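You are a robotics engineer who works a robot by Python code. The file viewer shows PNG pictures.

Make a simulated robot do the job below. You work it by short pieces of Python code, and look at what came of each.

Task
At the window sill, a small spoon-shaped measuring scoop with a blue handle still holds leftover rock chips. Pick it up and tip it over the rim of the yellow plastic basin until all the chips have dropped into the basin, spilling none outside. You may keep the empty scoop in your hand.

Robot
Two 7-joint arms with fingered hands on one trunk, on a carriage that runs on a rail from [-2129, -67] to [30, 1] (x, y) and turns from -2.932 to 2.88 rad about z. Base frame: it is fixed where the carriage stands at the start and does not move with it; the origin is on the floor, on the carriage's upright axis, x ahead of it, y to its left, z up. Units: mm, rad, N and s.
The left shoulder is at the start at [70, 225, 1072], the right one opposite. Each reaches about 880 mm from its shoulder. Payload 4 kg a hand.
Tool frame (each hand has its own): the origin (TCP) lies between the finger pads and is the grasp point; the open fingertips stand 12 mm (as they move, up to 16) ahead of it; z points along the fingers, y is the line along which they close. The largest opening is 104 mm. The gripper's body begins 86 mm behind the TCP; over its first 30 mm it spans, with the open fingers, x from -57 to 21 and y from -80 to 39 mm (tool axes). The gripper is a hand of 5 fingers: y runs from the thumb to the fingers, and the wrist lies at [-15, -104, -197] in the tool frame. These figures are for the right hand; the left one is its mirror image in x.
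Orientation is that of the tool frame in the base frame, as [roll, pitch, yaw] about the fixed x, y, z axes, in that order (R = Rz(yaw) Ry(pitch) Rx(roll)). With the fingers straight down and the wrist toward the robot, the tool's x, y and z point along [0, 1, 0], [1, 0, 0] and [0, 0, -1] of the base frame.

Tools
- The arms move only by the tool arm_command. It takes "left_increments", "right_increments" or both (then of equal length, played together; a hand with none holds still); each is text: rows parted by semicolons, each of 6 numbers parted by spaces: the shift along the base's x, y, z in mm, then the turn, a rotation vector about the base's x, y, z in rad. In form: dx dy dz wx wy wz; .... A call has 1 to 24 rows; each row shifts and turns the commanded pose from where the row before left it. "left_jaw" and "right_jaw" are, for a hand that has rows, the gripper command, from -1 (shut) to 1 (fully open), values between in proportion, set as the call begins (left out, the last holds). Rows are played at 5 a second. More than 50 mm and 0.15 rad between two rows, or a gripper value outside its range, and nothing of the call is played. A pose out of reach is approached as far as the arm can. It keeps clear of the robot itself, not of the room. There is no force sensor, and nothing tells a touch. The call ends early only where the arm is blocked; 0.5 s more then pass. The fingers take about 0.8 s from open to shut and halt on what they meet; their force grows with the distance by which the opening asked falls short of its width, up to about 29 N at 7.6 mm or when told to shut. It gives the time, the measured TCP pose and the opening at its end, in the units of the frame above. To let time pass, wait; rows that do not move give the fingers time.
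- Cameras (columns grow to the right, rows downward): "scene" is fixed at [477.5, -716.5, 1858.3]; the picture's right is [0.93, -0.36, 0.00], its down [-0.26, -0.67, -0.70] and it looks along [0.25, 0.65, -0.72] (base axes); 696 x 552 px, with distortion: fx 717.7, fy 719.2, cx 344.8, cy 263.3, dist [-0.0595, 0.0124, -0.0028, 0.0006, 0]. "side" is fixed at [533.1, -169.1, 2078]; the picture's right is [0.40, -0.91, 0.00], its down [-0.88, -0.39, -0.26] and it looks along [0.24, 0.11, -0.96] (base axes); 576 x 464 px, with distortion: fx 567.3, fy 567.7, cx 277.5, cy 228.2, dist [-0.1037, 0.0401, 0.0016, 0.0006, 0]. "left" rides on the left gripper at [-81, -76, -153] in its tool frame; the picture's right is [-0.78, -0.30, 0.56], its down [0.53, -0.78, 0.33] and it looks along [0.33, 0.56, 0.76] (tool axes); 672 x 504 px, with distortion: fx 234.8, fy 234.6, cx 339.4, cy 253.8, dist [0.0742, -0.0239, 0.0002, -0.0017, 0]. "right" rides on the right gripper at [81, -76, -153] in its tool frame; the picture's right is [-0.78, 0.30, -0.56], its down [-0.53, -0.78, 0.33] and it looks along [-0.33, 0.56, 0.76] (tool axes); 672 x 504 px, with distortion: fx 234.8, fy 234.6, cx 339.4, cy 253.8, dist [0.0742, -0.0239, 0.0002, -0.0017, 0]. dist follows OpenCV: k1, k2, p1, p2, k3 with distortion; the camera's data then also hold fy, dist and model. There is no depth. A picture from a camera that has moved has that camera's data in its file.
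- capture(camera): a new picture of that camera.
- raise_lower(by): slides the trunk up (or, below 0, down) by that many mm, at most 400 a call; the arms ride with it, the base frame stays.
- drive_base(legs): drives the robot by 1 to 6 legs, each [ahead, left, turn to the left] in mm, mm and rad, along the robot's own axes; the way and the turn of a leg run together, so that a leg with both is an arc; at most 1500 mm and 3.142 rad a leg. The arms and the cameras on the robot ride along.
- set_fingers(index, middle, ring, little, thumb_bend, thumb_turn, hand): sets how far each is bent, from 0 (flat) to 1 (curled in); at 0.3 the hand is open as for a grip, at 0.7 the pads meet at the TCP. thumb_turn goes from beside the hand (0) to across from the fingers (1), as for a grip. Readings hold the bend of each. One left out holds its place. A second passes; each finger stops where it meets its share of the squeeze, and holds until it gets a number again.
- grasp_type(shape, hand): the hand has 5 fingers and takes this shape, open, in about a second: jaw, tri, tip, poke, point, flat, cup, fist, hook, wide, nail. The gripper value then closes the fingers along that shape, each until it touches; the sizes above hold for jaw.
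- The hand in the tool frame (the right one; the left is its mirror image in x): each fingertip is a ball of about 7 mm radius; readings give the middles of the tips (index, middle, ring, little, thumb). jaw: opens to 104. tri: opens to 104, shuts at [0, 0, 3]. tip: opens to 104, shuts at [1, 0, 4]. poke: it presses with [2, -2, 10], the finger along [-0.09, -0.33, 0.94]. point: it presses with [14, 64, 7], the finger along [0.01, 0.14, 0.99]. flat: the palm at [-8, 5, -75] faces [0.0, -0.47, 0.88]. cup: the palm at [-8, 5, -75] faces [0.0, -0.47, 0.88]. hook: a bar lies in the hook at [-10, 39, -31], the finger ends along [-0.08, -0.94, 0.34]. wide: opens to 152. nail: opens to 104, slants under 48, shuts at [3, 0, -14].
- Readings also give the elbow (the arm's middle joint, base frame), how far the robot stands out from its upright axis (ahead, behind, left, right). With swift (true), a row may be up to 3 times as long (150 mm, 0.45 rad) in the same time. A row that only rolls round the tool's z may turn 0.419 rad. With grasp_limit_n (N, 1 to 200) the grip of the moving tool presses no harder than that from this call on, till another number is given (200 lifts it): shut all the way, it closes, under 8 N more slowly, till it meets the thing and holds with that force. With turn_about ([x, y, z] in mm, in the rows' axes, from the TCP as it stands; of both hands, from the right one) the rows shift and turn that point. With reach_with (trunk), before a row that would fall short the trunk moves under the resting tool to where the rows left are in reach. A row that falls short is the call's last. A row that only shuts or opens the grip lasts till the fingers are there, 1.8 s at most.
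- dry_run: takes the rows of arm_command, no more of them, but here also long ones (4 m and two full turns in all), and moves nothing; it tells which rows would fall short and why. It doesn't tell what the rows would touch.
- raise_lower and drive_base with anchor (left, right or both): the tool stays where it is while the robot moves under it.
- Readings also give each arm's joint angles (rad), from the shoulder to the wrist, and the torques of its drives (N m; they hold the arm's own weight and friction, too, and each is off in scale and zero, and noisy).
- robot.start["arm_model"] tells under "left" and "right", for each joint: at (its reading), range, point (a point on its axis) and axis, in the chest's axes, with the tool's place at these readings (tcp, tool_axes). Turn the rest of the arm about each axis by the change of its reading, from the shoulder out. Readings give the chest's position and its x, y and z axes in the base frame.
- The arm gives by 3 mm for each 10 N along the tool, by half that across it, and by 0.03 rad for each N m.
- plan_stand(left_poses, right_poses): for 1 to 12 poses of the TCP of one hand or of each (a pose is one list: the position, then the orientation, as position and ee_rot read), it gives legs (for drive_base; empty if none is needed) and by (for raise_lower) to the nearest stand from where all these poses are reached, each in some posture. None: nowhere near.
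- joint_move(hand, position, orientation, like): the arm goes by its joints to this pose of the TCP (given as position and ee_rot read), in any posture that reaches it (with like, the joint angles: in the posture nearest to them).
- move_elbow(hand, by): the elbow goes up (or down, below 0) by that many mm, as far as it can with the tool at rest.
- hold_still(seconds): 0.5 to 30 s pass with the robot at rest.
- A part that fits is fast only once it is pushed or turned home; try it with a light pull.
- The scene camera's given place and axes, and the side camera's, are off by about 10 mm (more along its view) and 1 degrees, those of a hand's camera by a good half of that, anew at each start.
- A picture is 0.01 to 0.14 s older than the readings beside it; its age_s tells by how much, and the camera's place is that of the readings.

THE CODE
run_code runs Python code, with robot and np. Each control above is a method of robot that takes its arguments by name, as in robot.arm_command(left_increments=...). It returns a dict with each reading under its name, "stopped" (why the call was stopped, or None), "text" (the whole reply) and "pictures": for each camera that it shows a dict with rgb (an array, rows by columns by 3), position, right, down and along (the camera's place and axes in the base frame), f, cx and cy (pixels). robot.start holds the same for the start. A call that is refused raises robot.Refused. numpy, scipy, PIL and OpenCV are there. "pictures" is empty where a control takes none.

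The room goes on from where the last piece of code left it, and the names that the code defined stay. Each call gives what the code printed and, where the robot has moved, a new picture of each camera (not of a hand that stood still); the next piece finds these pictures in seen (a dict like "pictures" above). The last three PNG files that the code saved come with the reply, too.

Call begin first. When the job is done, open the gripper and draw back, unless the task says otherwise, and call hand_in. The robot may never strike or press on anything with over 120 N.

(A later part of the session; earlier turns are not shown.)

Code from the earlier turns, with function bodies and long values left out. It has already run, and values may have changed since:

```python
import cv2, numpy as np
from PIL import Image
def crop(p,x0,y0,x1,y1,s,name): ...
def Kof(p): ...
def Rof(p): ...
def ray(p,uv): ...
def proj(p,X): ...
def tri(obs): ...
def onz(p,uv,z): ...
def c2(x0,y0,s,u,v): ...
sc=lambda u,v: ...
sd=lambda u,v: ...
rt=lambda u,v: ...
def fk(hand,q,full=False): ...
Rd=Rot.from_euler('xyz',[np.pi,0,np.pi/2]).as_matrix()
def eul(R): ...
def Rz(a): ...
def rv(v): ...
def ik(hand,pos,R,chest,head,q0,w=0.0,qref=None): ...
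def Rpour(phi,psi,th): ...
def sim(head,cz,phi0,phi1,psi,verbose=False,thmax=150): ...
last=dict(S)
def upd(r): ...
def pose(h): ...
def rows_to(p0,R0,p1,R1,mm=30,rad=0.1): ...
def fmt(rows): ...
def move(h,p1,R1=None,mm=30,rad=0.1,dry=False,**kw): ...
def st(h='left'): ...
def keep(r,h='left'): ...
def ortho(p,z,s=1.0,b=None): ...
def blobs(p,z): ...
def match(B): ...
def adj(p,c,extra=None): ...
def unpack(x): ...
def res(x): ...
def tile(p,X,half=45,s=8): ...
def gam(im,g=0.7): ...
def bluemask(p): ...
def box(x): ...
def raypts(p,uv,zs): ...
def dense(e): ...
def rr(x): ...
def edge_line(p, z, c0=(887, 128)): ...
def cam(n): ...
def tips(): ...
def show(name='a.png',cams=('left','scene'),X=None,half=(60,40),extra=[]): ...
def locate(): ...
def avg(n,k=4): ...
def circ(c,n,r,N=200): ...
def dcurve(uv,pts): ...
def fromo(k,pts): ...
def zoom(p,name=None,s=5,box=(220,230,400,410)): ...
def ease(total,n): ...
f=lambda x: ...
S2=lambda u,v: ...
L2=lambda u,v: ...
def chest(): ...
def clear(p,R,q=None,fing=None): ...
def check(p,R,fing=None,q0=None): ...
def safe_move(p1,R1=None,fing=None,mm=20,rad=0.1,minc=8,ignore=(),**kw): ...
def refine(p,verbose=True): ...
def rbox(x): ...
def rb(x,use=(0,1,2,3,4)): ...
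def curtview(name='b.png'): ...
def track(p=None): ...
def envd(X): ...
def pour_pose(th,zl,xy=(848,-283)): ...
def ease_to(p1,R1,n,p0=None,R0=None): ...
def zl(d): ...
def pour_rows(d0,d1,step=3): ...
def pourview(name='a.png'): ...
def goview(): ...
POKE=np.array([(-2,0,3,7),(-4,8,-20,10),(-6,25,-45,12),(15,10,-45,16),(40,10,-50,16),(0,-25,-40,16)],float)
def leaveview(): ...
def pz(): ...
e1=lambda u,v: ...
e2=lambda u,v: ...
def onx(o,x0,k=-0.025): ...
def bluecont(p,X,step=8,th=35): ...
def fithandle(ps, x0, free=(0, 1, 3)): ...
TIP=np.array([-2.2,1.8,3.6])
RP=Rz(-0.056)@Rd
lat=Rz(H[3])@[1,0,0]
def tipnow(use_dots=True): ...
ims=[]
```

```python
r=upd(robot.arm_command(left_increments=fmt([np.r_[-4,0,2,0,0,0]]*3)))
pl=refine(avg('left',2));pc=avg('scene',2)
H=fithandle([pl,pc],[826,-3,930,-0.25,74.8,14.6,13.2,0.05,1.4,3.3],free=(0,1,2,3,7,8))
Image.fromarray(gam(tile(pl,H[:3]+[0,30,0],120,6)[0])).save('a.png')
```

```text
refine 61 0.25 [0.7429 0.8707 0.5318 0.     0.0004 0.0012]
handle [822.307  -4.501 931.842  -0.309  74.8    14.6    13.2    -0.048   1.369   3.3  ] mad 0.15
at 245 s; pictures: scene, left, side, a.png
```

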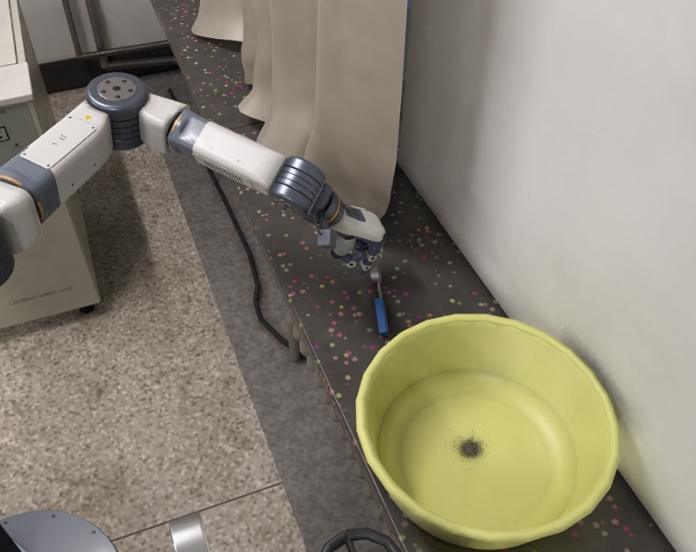

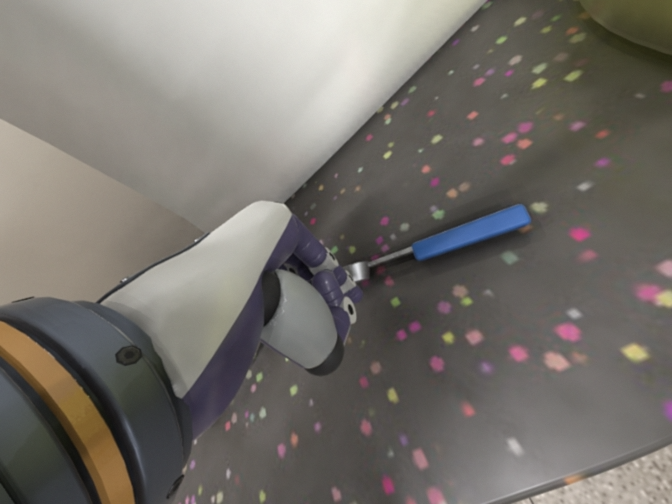

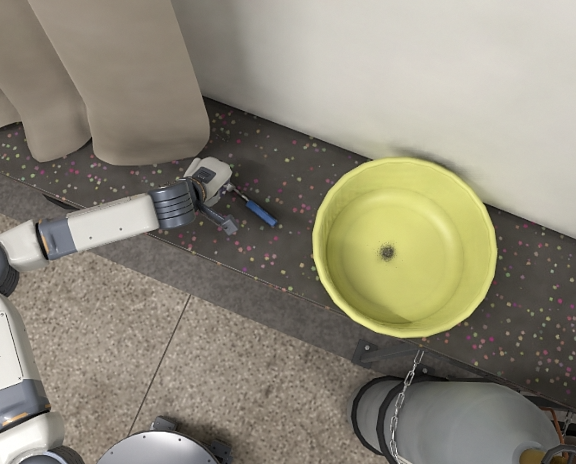

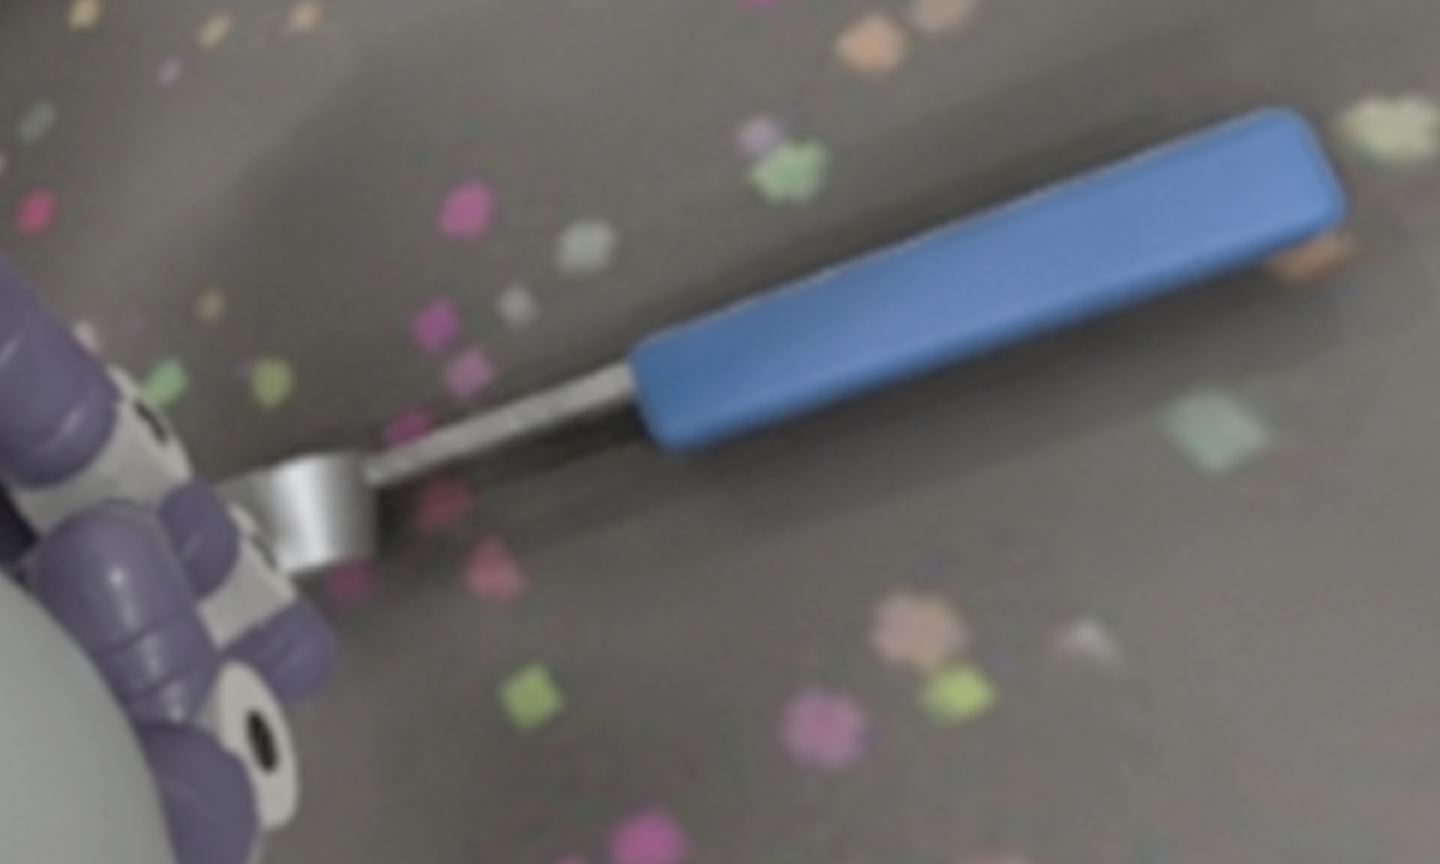

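```python
def settle(target,n=2,tol=0.9):
    for k in range(n):
        t=(locate()+pose('left')[0])/2;d=np.array(target)-t
        if np.linalg.norm(d)<tol: break
        upd(robot.arm_command(left_increments=fmt([np.r_[d/2,0,0,0]]*2)))
def grip(G,R,force=6):
    upd(robot.grasp_type(shape='tri',hand='left'))
    upd(robot.arm_command(left_increments='0 0 0 0 0 0;0 0 0 0 0 0',left_jaw=-0.35,grasp_limit_n=4))
    safe_move(G+[0,0,30],R,mm=20);safe_move(G+[0,0,8],R,mm=6,minc=4);settle(G+[0,0,5],1);settle(G,2)
    upd(robot.arm_command(left_increments='0 0 0 0 0 0',left_jaw=-0.55,grasp_limit_n=4))
    upd(robot.arm_command(left_increments='0 0 0 0 0 0',left_jaw=-1,grasp_limit_n=4));upd(robot.hold_still(seconds=1))
    upd(robot.arm_command(left_increments='0 0 0 0 0 0;0 0 0 0 0 0',left_jaw=-1,grasp_limit_n=force));upd(robot.hold_still(seconds=1))
    print('grip',last['left_position'],last['left_grip_width'],last['left_fingertips'])
r=move('left',[815,60,990],mm=20)
r=safe_move([818,10,990],Rz(-0.3)@Rd,POKE)
grip(np.array([824.5,2,933.]),Rz(-0.3)@rv([0.04,0,0])@Rd)
show(half=(70,42))
```

```text
n 47 rms 0.15 tcp by dots [825.4765   0.4709 940.8738] reading [824.6   1.1 941.6] drot [-0.0009  0.0012  0.0001]
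n 46 rms 0.21 tcp by dots [826.3969   0.2584 938.5036] reading [825.8   0.9 938. ] drot [ 0.0008  0.0009 -0.0004]
n 45 rms 0.19 tcp by dots [820.6654   0.1083 933.3005] reading [821.7   0.5 932.6] drot [0.0007 0.0004 0.0008]
grip [824.5, 2.6, 932.9] 12.3 [[-9.1, 12.5, 4.0], [7.0, 13.2, 4.3], [25.4, -5.4, -64.6], [38.0, -5.6, -70.8], [-0.5, -12.1, 3.1]]
at 259 s; pictures: scene, left, side, a.png
```

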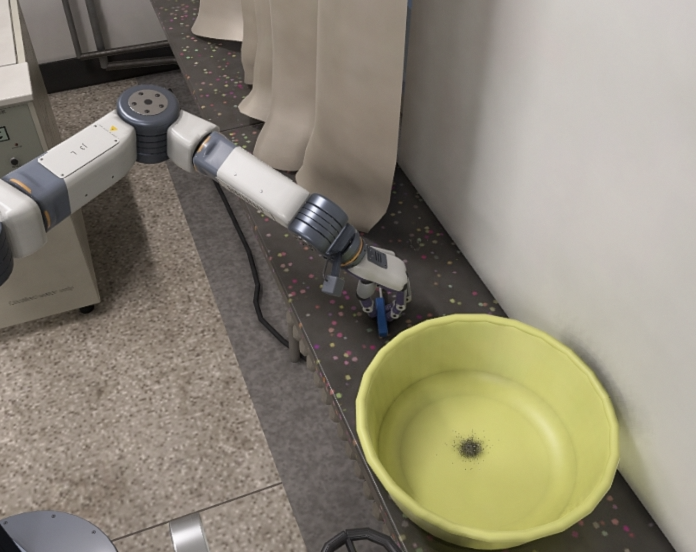

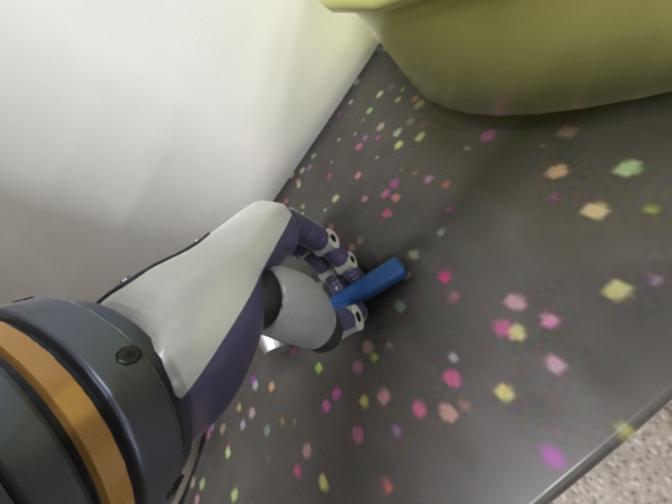

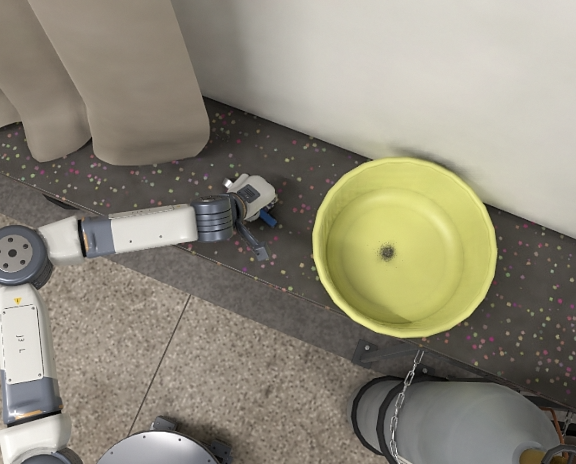

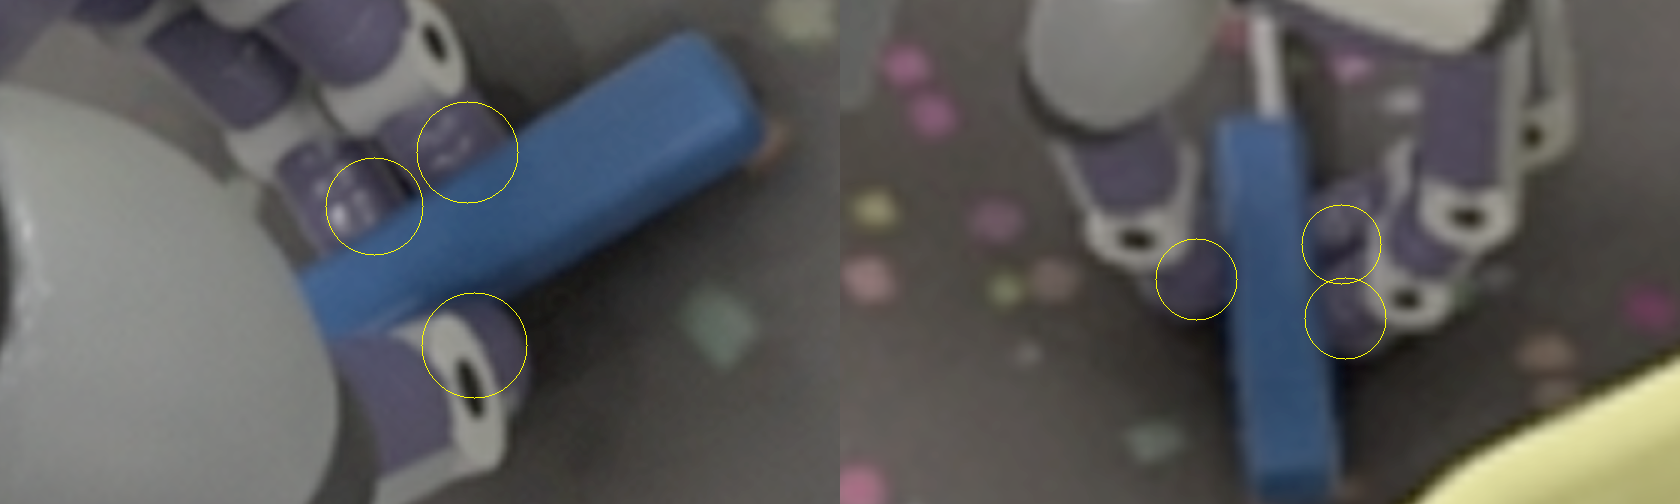

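```python
RF=Rz(-0.1)@rv([0,0.78,0])@Rd
r=move('left',[815,5,965],mm=8)
r=safe_move([800,5,965],RF,mm=10,rad=0.07)
r=safe_move([800,5,947],RF,mm=4,minc=2);st();print(tips(),last['left_joint torques'])
ims=[gam(tile(cam('scene'),[805,30,930],50,6)[0])]
r=upd(robot.arm_command(left_increments='0 0 0 0 0 0;0 0 0 0 0 0',left_jaw=-0.66));ims.append(gam(tile(cam('scene'),[805,30,930],50,6)[0]))
r=upd(robot.arm_command(left_increments='0 0 0.5 0 0 0;1 0 0.5 0 0 0',left_jaw=-0.5));ims.append(gam(tile(cam('scene'),[805,30,930],50,6)[0]))
Image.fromarray(np.hstack(ims)).save('a.png')
```

```text
left position [802.6, 4.1, 946.8]
left ee_rot [-2.361, 0.005, 1.472]
left grip_width 12.5
left joint angles [1.412, 1.25, -1.475, 0.829, 1.632, -1.616, 0.428]
left elbow [583.0, 157.2, 1186.7]
chest [28.6, 0.2, 1201.0] [28.5, -0.5, -0.951] t 264.9
[[ 807.5602   -5.8925  935.9153]
 [ 808.8637   12.2662  935.6098]
 [ 846.5492   25.5176  996.3704]
 [ 851.9945   37.6623 1000.8532]
 [ 790.5137    5.8385  954.3756]] [11.39, 2.79, 5.82, 0.94, 0.07, 0.17, 0.18]
at 267 s; pictures: scene, left, side, a.png
```

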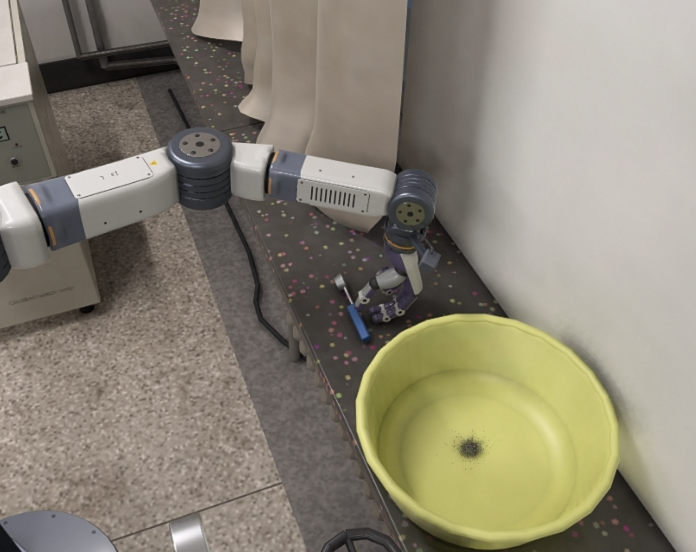

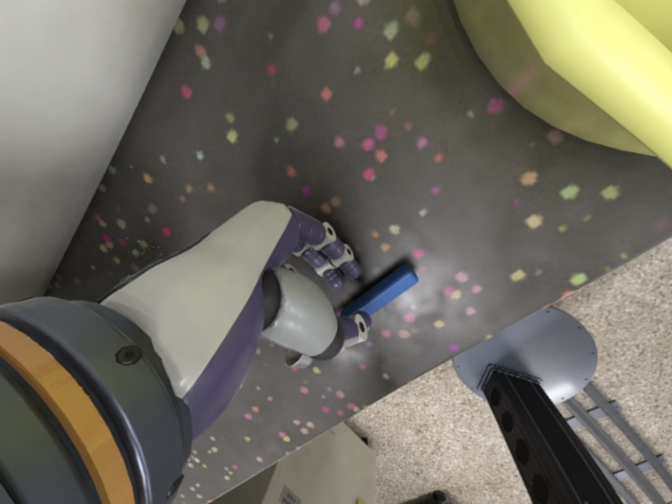

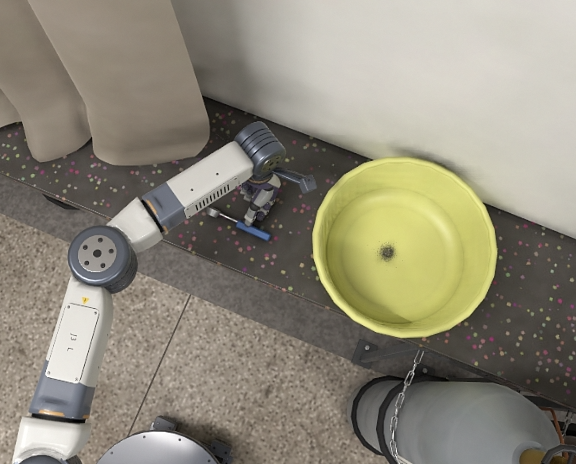

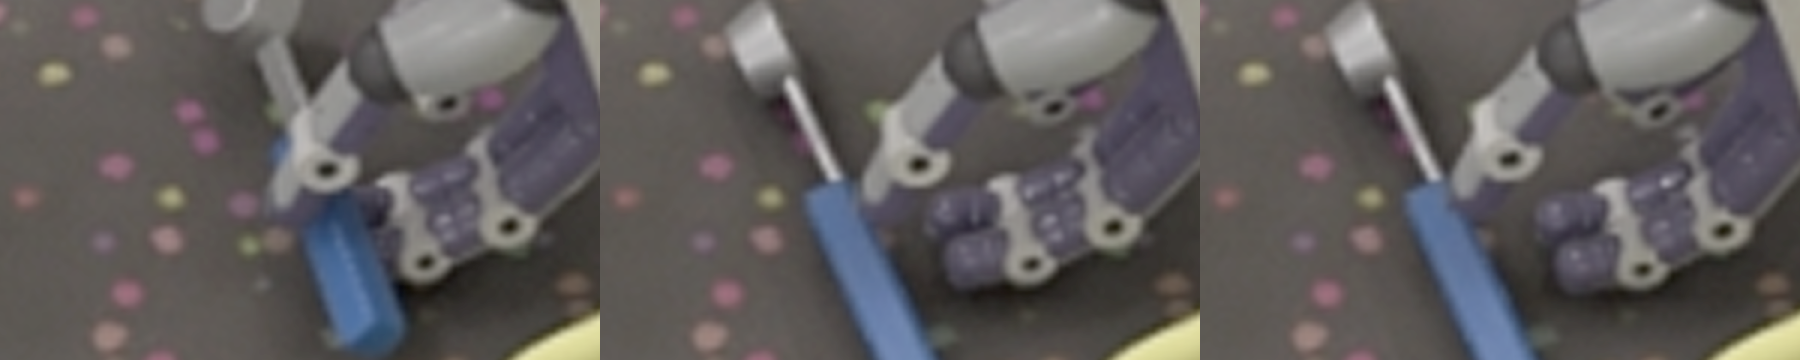

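```python
r=move('left',[815,5,985],mm=15)
r=safe_move([775,60,985],Rz(-0.05)@Rd,mm=20)
r=upd(robot.grasp_type(shape='poke',hand='left'))
r=safe_move([760,70,965],RP,POKE,mm=20)
pl=refine(avg('left',2));pc=avg('scene',2)
H=fithandle([pl,pc],[778,-3,930,-0.05,74.8,14.6,13.2,0.05,1.37,3.3],free=(0,1,3))
Image.fromarray(gam(tile(pl,H[:3]+[0,30,0],120,6)[0])).save('a.png')
```

```text
refine 64 0.28 [ 0.6347  0.3455 -0.0154 -0.0005  0.0004  0.0003]
handle [782.493  -4.704 930.      0.005  74.8    14.6    13.2     0.05    1.37    3.3  ] mad 0.29
at 273 s; pictures: scene, left, side, a.png
```

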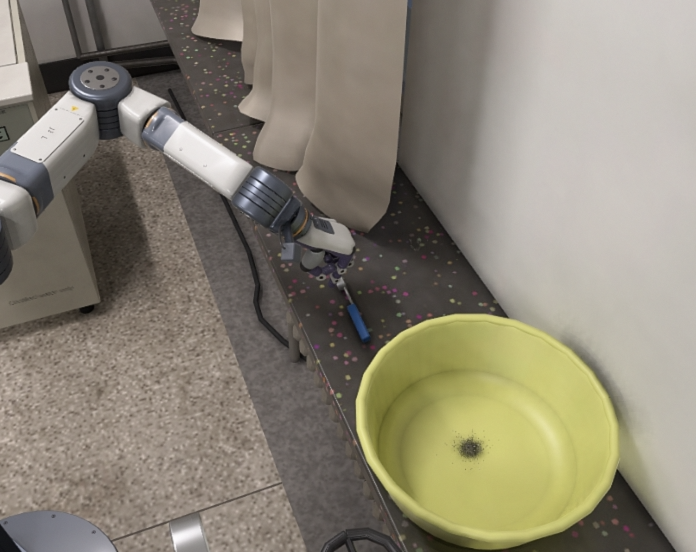

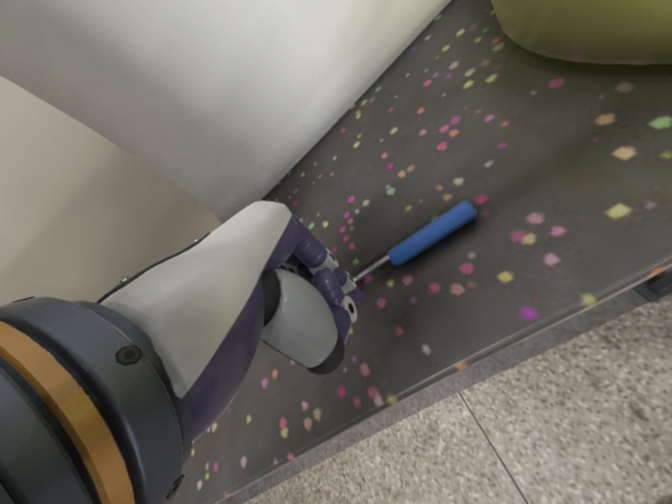

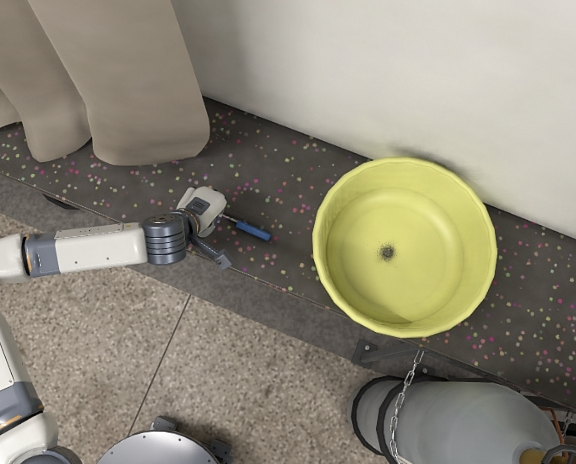

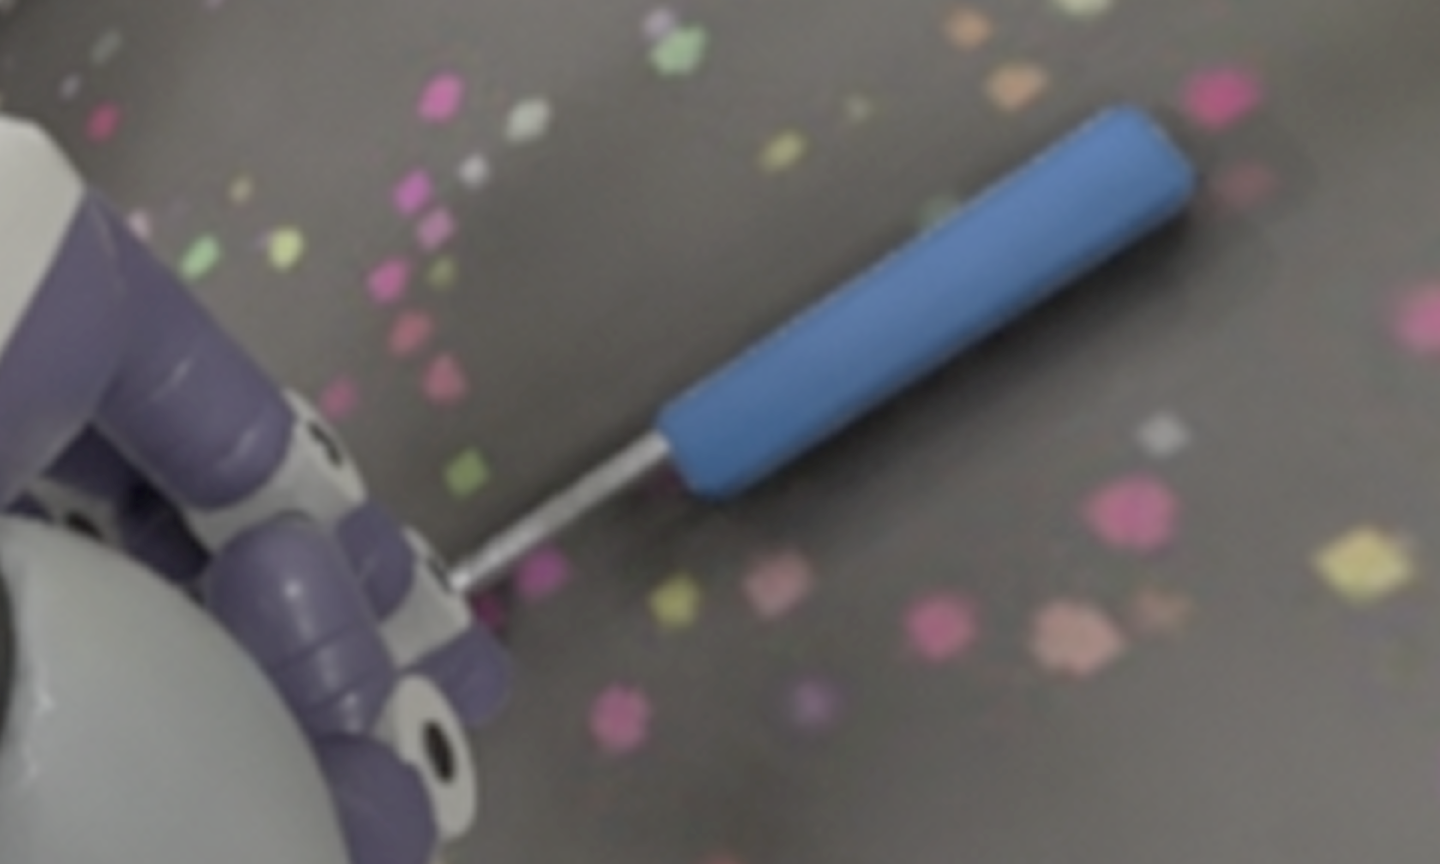

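```python
def fingerroll(H,sgn=1,off=4.5,ztop=942.5,n=4):
    ax=Rz(H[3])@[0,1,0];lat=sgn*(Rz(H[3])@[1,0,0])
    Q=np.array([H[0],H[1],0])-31*ax+off*lat
    safe_move(Q+[0,0,965]-RP@TIP,RP,POKE,mm=20);safe_move(Q+[0,0,950]-RP@TIP,RP,POKE,mm=6)
    settle(Q+[0,0,ztop+2.5]-RP@TIP,2)
    upd(robot.arm_command(left_increments=fmt([np.r_[0,0,-1.3,0,0,0]]*4)));print(tipnow(False),last['left_joint torques'])
    ims=[]
    for k in range(n):
        upd(robot.arm_command(left_increments=fmt([np.r_[lat*1.0+[0,0,-0.15],0,0,0]]*4)));print(tipnow(False),last['left_joint torques'])
        ims.append(np.vstack([gam(tile(cam('scene'),Q+[0,0,930]+lat*8,25,8)[0]),gam(tile(cam('side'),Q+110*ax+[0,0,930]+lat*8,25,8)[0])]))
    Image.fromarray(np.hstack(ims)).save('a.png')
fingerroll(H)
```

```text
n 42 rms 0.1 tcp by dots [783.3424 -31.834  955.0152] reading [782.7 -31.8 954.3] drot [-0.0004 -0.0009  0.0011]
n 42 rms 0.12 tcp by dots [788.2231 -33.761  948.4742] reading [787.6 -32.8 947.2] drot [-0.0005  0.0012 -0.0002]
[784.7753 -35.4844 941.2924] [7.26, 3.52, 7.97, 1.12, -0.64, 0.28, 0.25]
[790.8753 -35.4844 940.0924] [6.81, 2.62, 8.01, 0.77, -0.6, 0.5, 0.21]
[792.8753 -34.6844 938.4924] [7.13, 2.81, 7.89, 0.69, -0.68, 0.44, 0.24]
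[797.2753 -35.3844 939.4924] [7.53, 3.09, 8.1, 0.84, -0.66, 0.38, 0.25]
[802.1753 -35.2844 937.7924] [7.37, 3.65, 8.25, 0.58, -0.59, 0.49, 0.22]
at 282 s; pictures: scene, left, side, a.png
```

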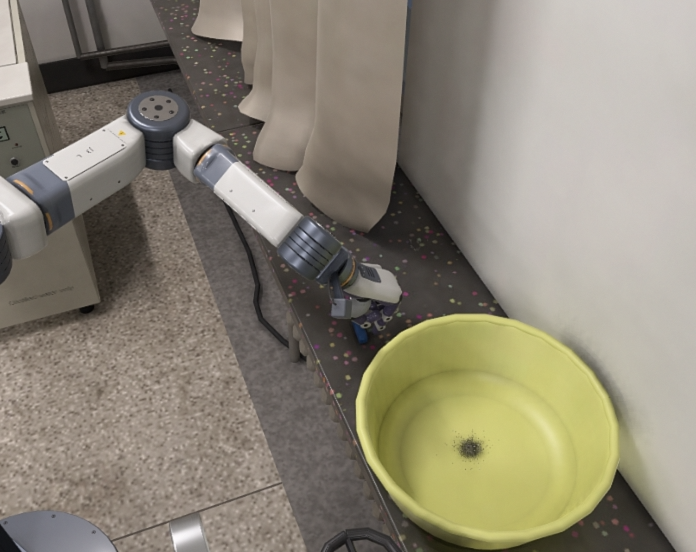

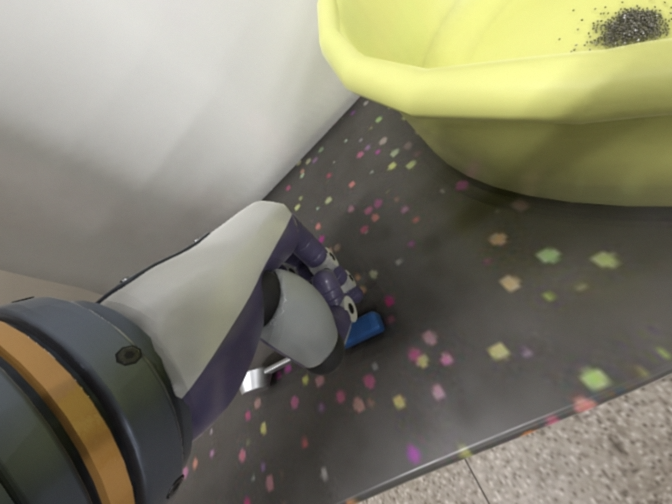

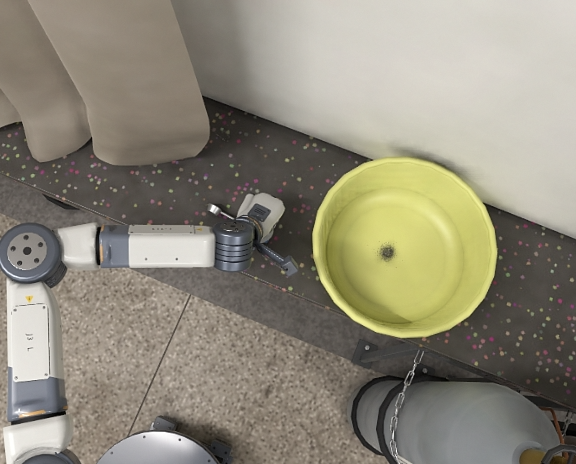

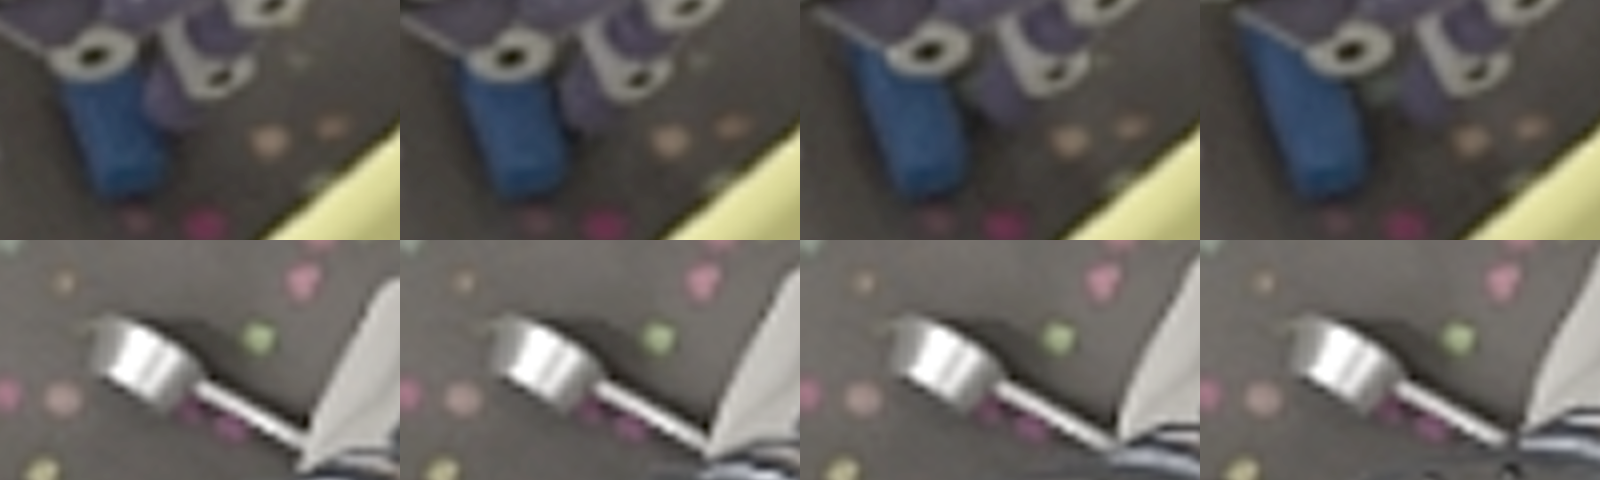

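```python
r=upd(robot.arm_command(left_increments=fmt([np.r_[0,0,8,0,0,0]]*3)))
r=safe_move([760,70,965],RP,POKE,mm=25)
pl=refine(avg('left',2));pc=avg('scene',2)
H=fithandle([pl,pc],[782,-3,929.5,0.0,74.8,14.6,13.2,0.06,1.57,3.3],free=(0,1,3,8))
def fingerroll(H,sgn=1,off=2,ztop=941,n=4,press=4,dz=-0.15):
    ax=Rz(H[3])@[0,1,0];lat=sgn*(Rz(H[3])@[1,0,0])
    Q=np.array([H[0],H[1],0])-31*ax+off*lat
    safe_move(Q+[0,0,965]-RP@TIP,RP,POKE,mm=20);safe_move(Q+[0,0,950]-RP@TIP,RP,POKE,mm=6)
    settle(Q+[0,0,ztop+3]-RP@TIP,2)
    T0=np.array(last['left_joint torques'])
    for k in range(8):
        upd(robot.arm_command(left_increments=fmt([np.r_[0,0,-0.7,0,0,0]]*2)));dT=np.array(last['left_joint torques'])-T0;print(tipnow(False),dT.round(1))
        if dT[0]<-1.8 and dT[4]>0.5: break
    ims=[]
    for k in range(n):
        upd(robot.arm_command(left_increments=fmt([np.r_[lat*1.0+[0,0,dz],0,0,0]]*4)));print(tipnow(False),(last['left_joint torques']-T0).round(1))
        ims.append(np.vstack([gam(tile(cam('scene'),Q+[0,0,930]+lat*8,25,8)[0]),gam(tile(cam('side'),Q+110*ax+[0,0,930]+lat*8,25,8)[0])]))
    Image.fromarray(np.hstack(ims)).save('a.png')
fingerroll(H)
```

```text
refine 62 0.15 [ 0.9694  0.7852  0.4653 -0.0011  0.0004  0.0007]
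handle [780.017  -4.389 929.5    -0.077  74.8    14.6    13.2     0.06    1.583   3.3  ] mad 0.14
n 40 rms 0.16 tcp by dots [775.6802 -32.1939 954.2361] reading [775.4 -32.3 952.8] drot [ 0.     -0.0007 -0.0005]
n 41 rms 0.21 tcp by dots [778.2255 -35.113  949.2351] reading [778.1 -35.1 948.6] drot [-0.0003 -0.0004 -0.0009]
[778.398  -35.0109 942.12  ] [-0.4  0.2 -0.7  0.5  0.2 -0.2 -0.1]
[778.9026 -35.2075 941.92  ] [-1.1  0.1 -0.7  0.5  0.2 -0.1 -0. ]
[779.698  -34.2109 941.52  ] [-1.3  0.1 -1.4 -0.   0.4 -0.4 -0.1]
[778.9058 -36.4149 941.2263] [-2.4  0.2 -2.2  0.1  0.5 -0.5 -0.2]
[778.7149 -36.6207 941.2344] [-3.8 -1.5 -3.8  0.3  0.8 -0.3 -0.1]
[782.7081 -34.9132 940.2263] [-3.  -1.8 -2.6 -0.3  0.6  0.  -0.1]
[787.5077 -35.2203 940.1307] [-2.4 -0.3 -2.3 -0.1  0.6 -0.5 -0.2]
[790.4077 -34.6203 939.1307] [-3.  -0.4 -3.2  0.1  0.8 -0.6 -0.2]
[794.7978 -37.1054 933.4164] [ 0.3 -0.4 -0.  -0.4 -0.   0.  -0. ]
at 298 s; pictures: scene, left, side, a.png
```

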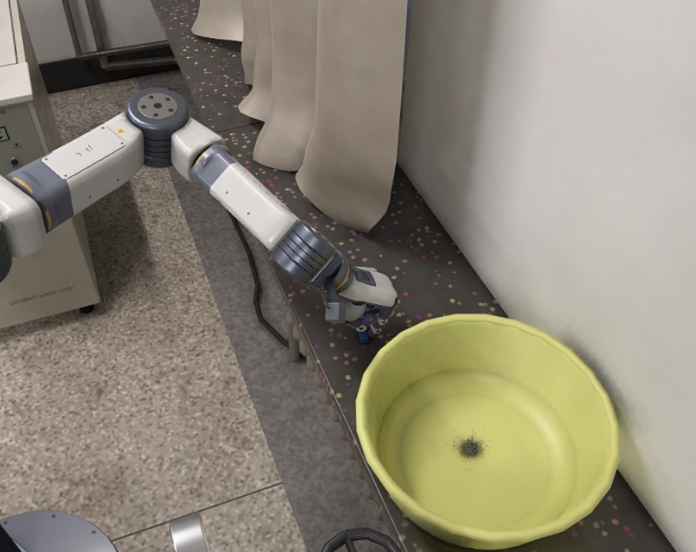

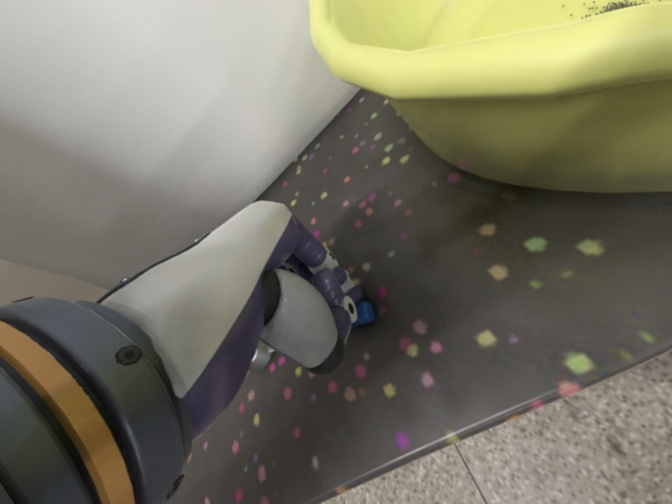

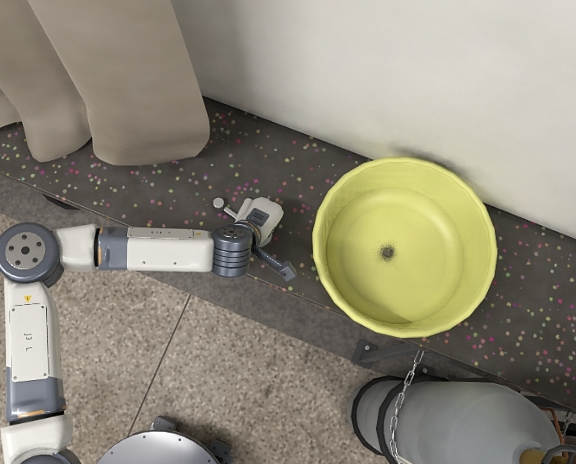

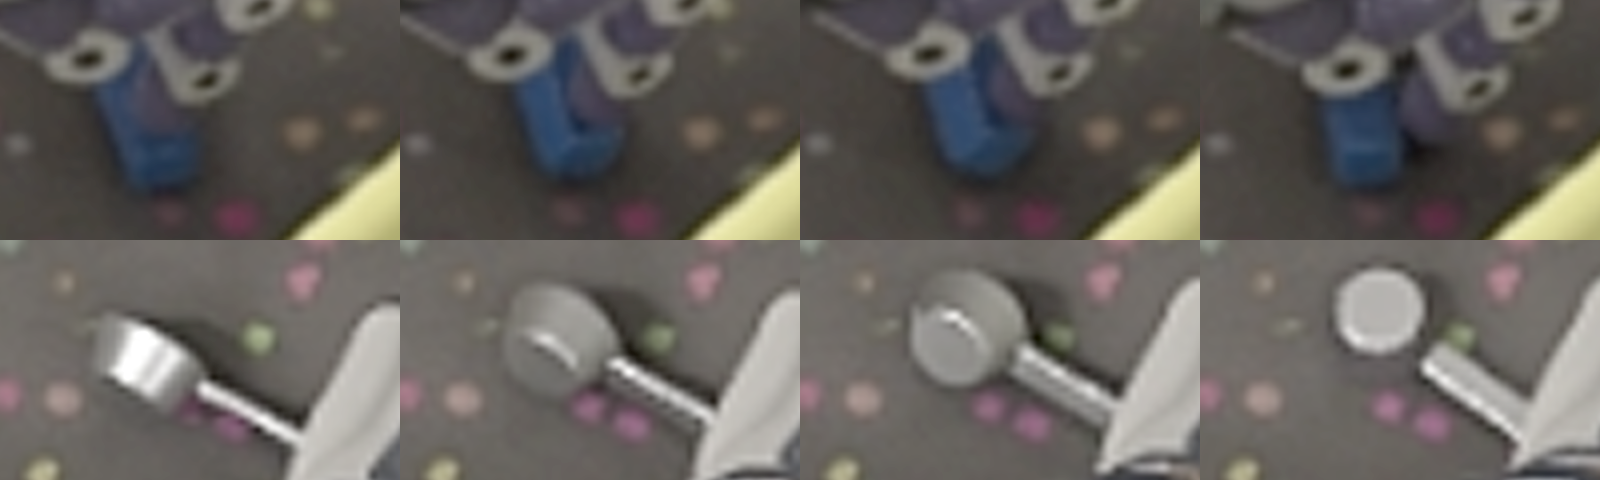

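```python
r=upd(robot.arm_command(left_increments=fmt([np.r_[1,0,10,0,0,0]]*3)))
r=safe_move([765,70,965],RP,POKE,mm=25)
pl=refine(avg('left',2));pc=avg('scene',2)
H=fithandle([pl,pc],[789,-3,926.7,-0.2,74.8,14.6,13.2,0.0,0,3.3],free=(0,1,2,3))
Image.fromarray(gam(tile(pl,H[:3]+[0,30,0],120,6)[0])).save('b.png')
ax=Rz(H[3])@[0,1,0]
G=np.r_[(H[:3]-20*ax)[:2],931.6]
RK=Rz(H[3])@rv([np.radians(9),0,0])@Rd
r=safe_move(G+[0,0,50],RK,POKE,mm=25)
grip(G,RK,6);print(tips())
show(half=(70,42))
```

```text
refine 62 0.11 [ 0.0613 -0.0265  0.4653 -0.0021 -0.0015 -0.0014]
handle [787.14   -4.651 925.328  -0.236  74.8    14.6    13.2     0.      0.      3.3  ] mad 0.66
n 34 rms 0.35 tcp by dots [782.5516 -24.4745 940.4983] reading [781.8 -24.1 939.5] drot [-0.0002 -0.0012  0.0003]
n 33 rms 0.3 tcp by dots [782.2685 -23.6314 936.611 ] reading [781.5 -23.6 935.9] drot [ 0.0008  0.0004 -0.0009]
n 34 rms 0.21 tcp by dots [781.8411 -23.3237 933.8525] reading [781.9 -23.8 933.5] drot [0.     0.0012 0.0004]
grip [785.8, -25.8, 934.4] 7.6 [[-9.0, 10.6, 5.3], [6.7, 12.0, 3.1], [24.8, -4.1, -66.3], [37.3, -6.1, -69.8], [0.3, -13.4, 3.4]]
[[ 794.3829  -36.142   928.0103]
 [ 799.1373  -21.6502  932.5572]
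 [ 783.909   -10.3469 1003.5749]
 [ 784.572     1.6557 1008.8662]
 [ 773.0001  -21.9685  930.8373]]
at 314 s; pictures: scene, left, side, b.png, a.png
```

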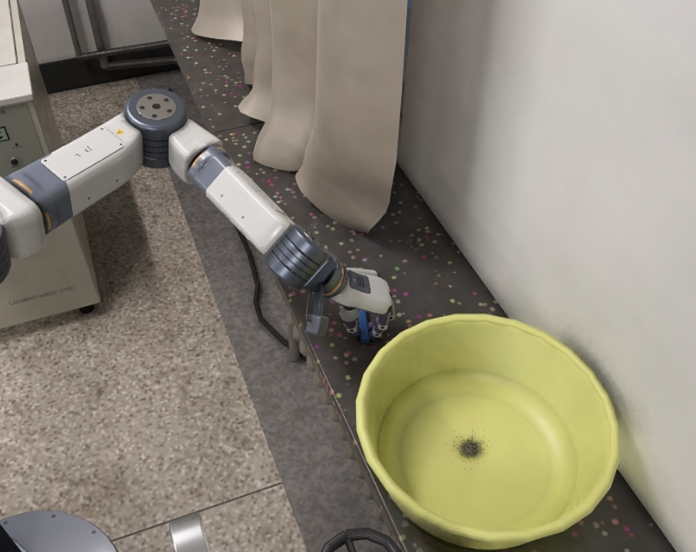

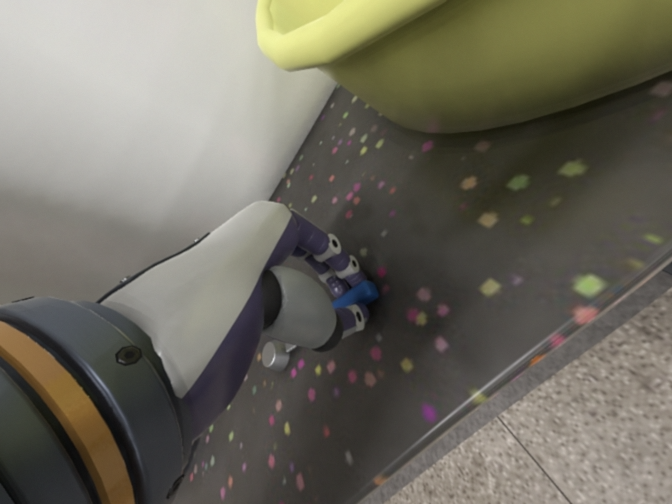

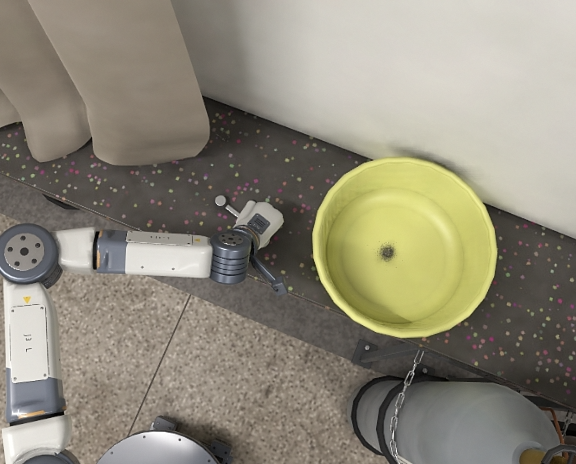

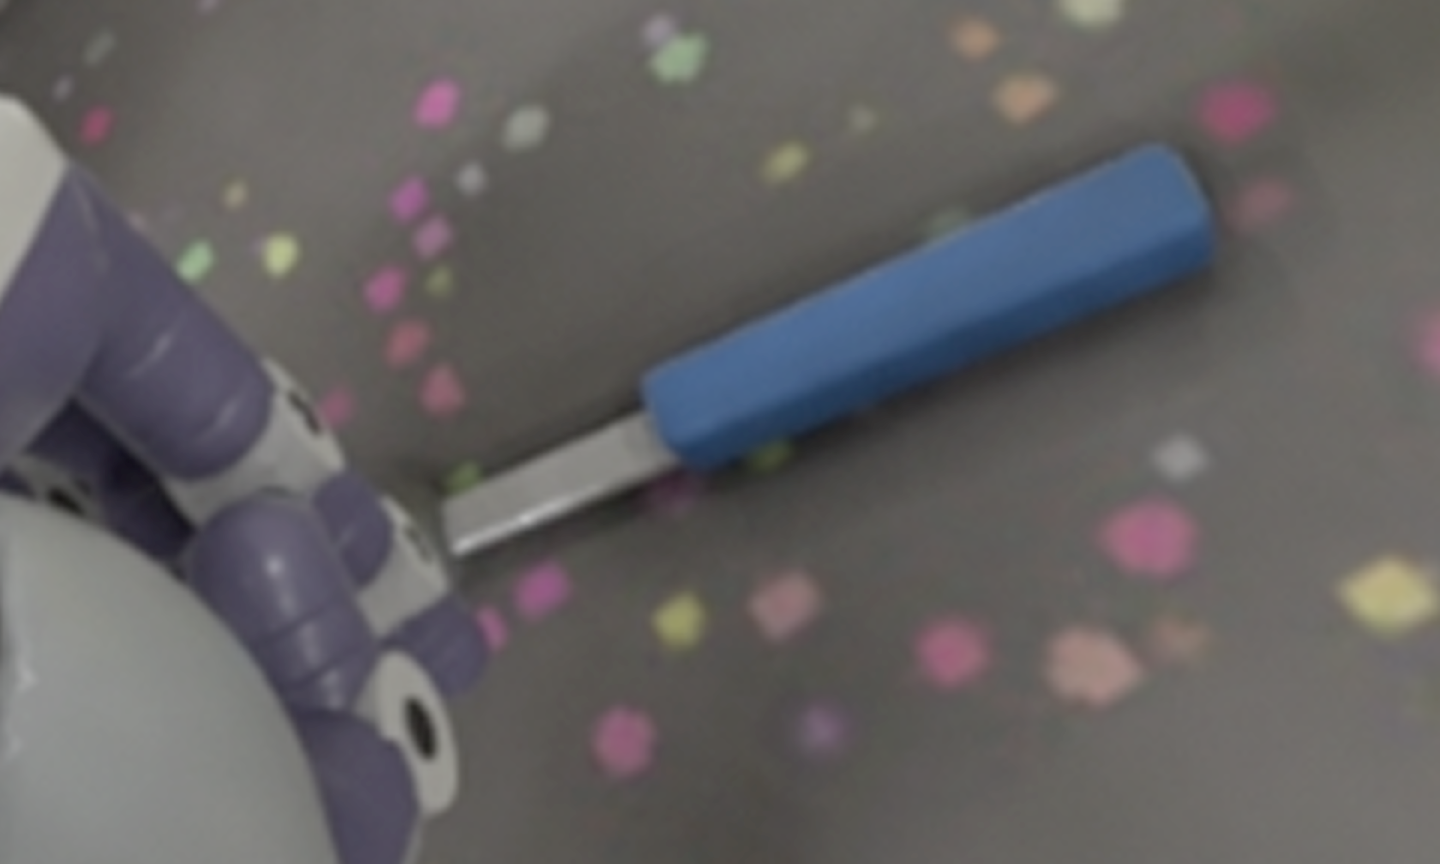

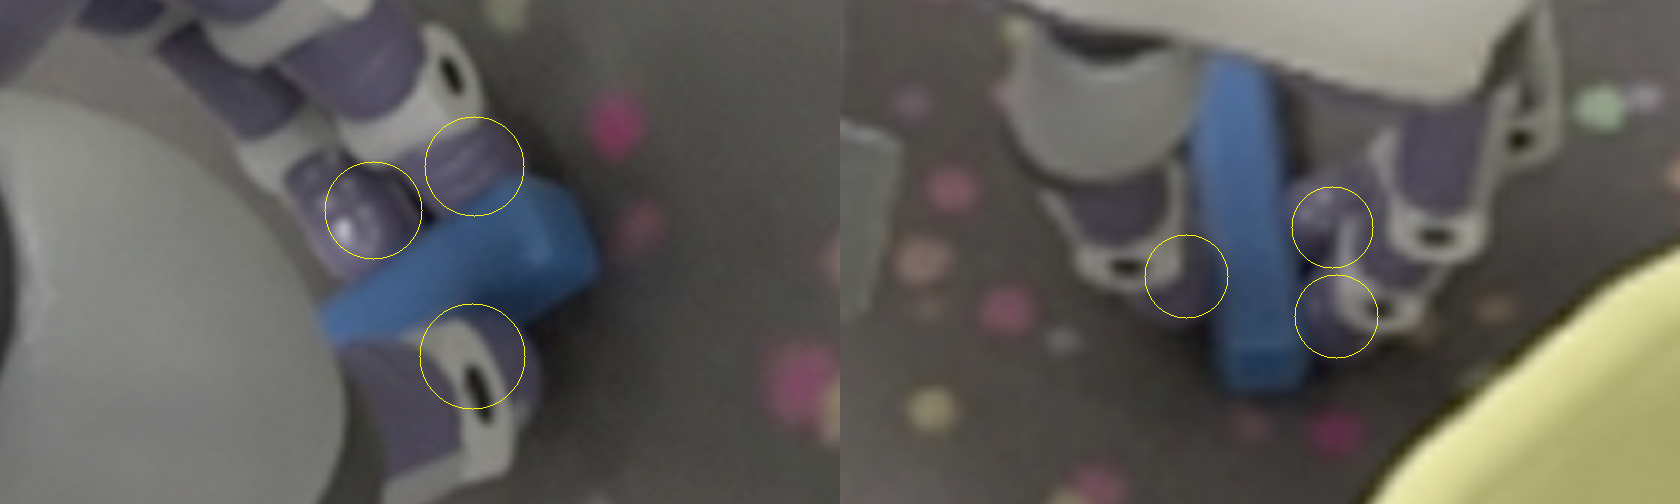

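```python
r=upd(robot.arm_command(left_increments='0 0 0.5 0 0 0;0 0 0.5 0 0 0',left_jaw=-0.35))
r=upd(robot.arm_command(left_increments=fmt([np.r_[0,0,3,0,0,0]]*3)))
H=fithandle([avg('scene',2)],[788,-4,926.5,-0.2,74.8,14.6,13.2,0.0,0,3.3],free=(0,3))
ax=Rz(H[3])@[0,1,0];G=np.r_[(H[:3]-21*ax)[:2],931.0]
RK=Rz(H[3])@rv([np.radians(2),0,0])@Rd
r=safe_move(G+[0,0,8],RK,mm=5,rad=.04,minc=4);settle(G+[0,0,4],2)
T0=np.array(last['left_joint torques'])
for k in range(5):
    upd(robot.arm_command(left_increments=fmt([np.r_[0,0,-0.6,0,0,0]]*2)));dT=np.array(last['left_joint torques'])-T0;print(last['left_position'],dT.round(1))
    if (dT[0]<-1.0 and dT[4]>0.25) or last['left_position'][2]<930.5: break
show(half=(70,42));print(G)
```

```text
handle [787.891  -4.    926.5    -0.29   74.8    14.6    13.2     0.      0.      3.3  ] mad 0.88
n 36 rms 0.28 tcp by dots [781.2275 -23.2689 939.9215] reading [781.1 -22.2 940.2] drot [-0.001   0.0005 -0.0011]
n 35 rms 0.28 tcp by dots [784.5351 -24.4128 934.2888] reading [783.7 -24.4 933.7] drot [0.     0.0003 0.0008]
[781.0, -24.5, 933.8] [-0.  -0.9 -0.3 -0.5  0.1  0.1  0. ]
[779.7, -24.8, 931.7] [-0.5 -0.8 -1.  -0.2  0.1  0.1 -0. ]
[780.2, -25.0, 932.0] [-1.5 -0.1 -2.  -0.2  0.1 -0.2 -0. ]
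[779.8, -24.8, 931.7] [-1.5  0.2 -1.7 -0.4  0.1 -0.2 -0. ]
[779.5, -24.7, 931.9] [-2.7 -0.8 -3.3 -0.4  0.5 -0.4 -0.2]
[781.8946 -24.1257 931.    ]
at 323 s; pictures: scene, left, side, a.png
```

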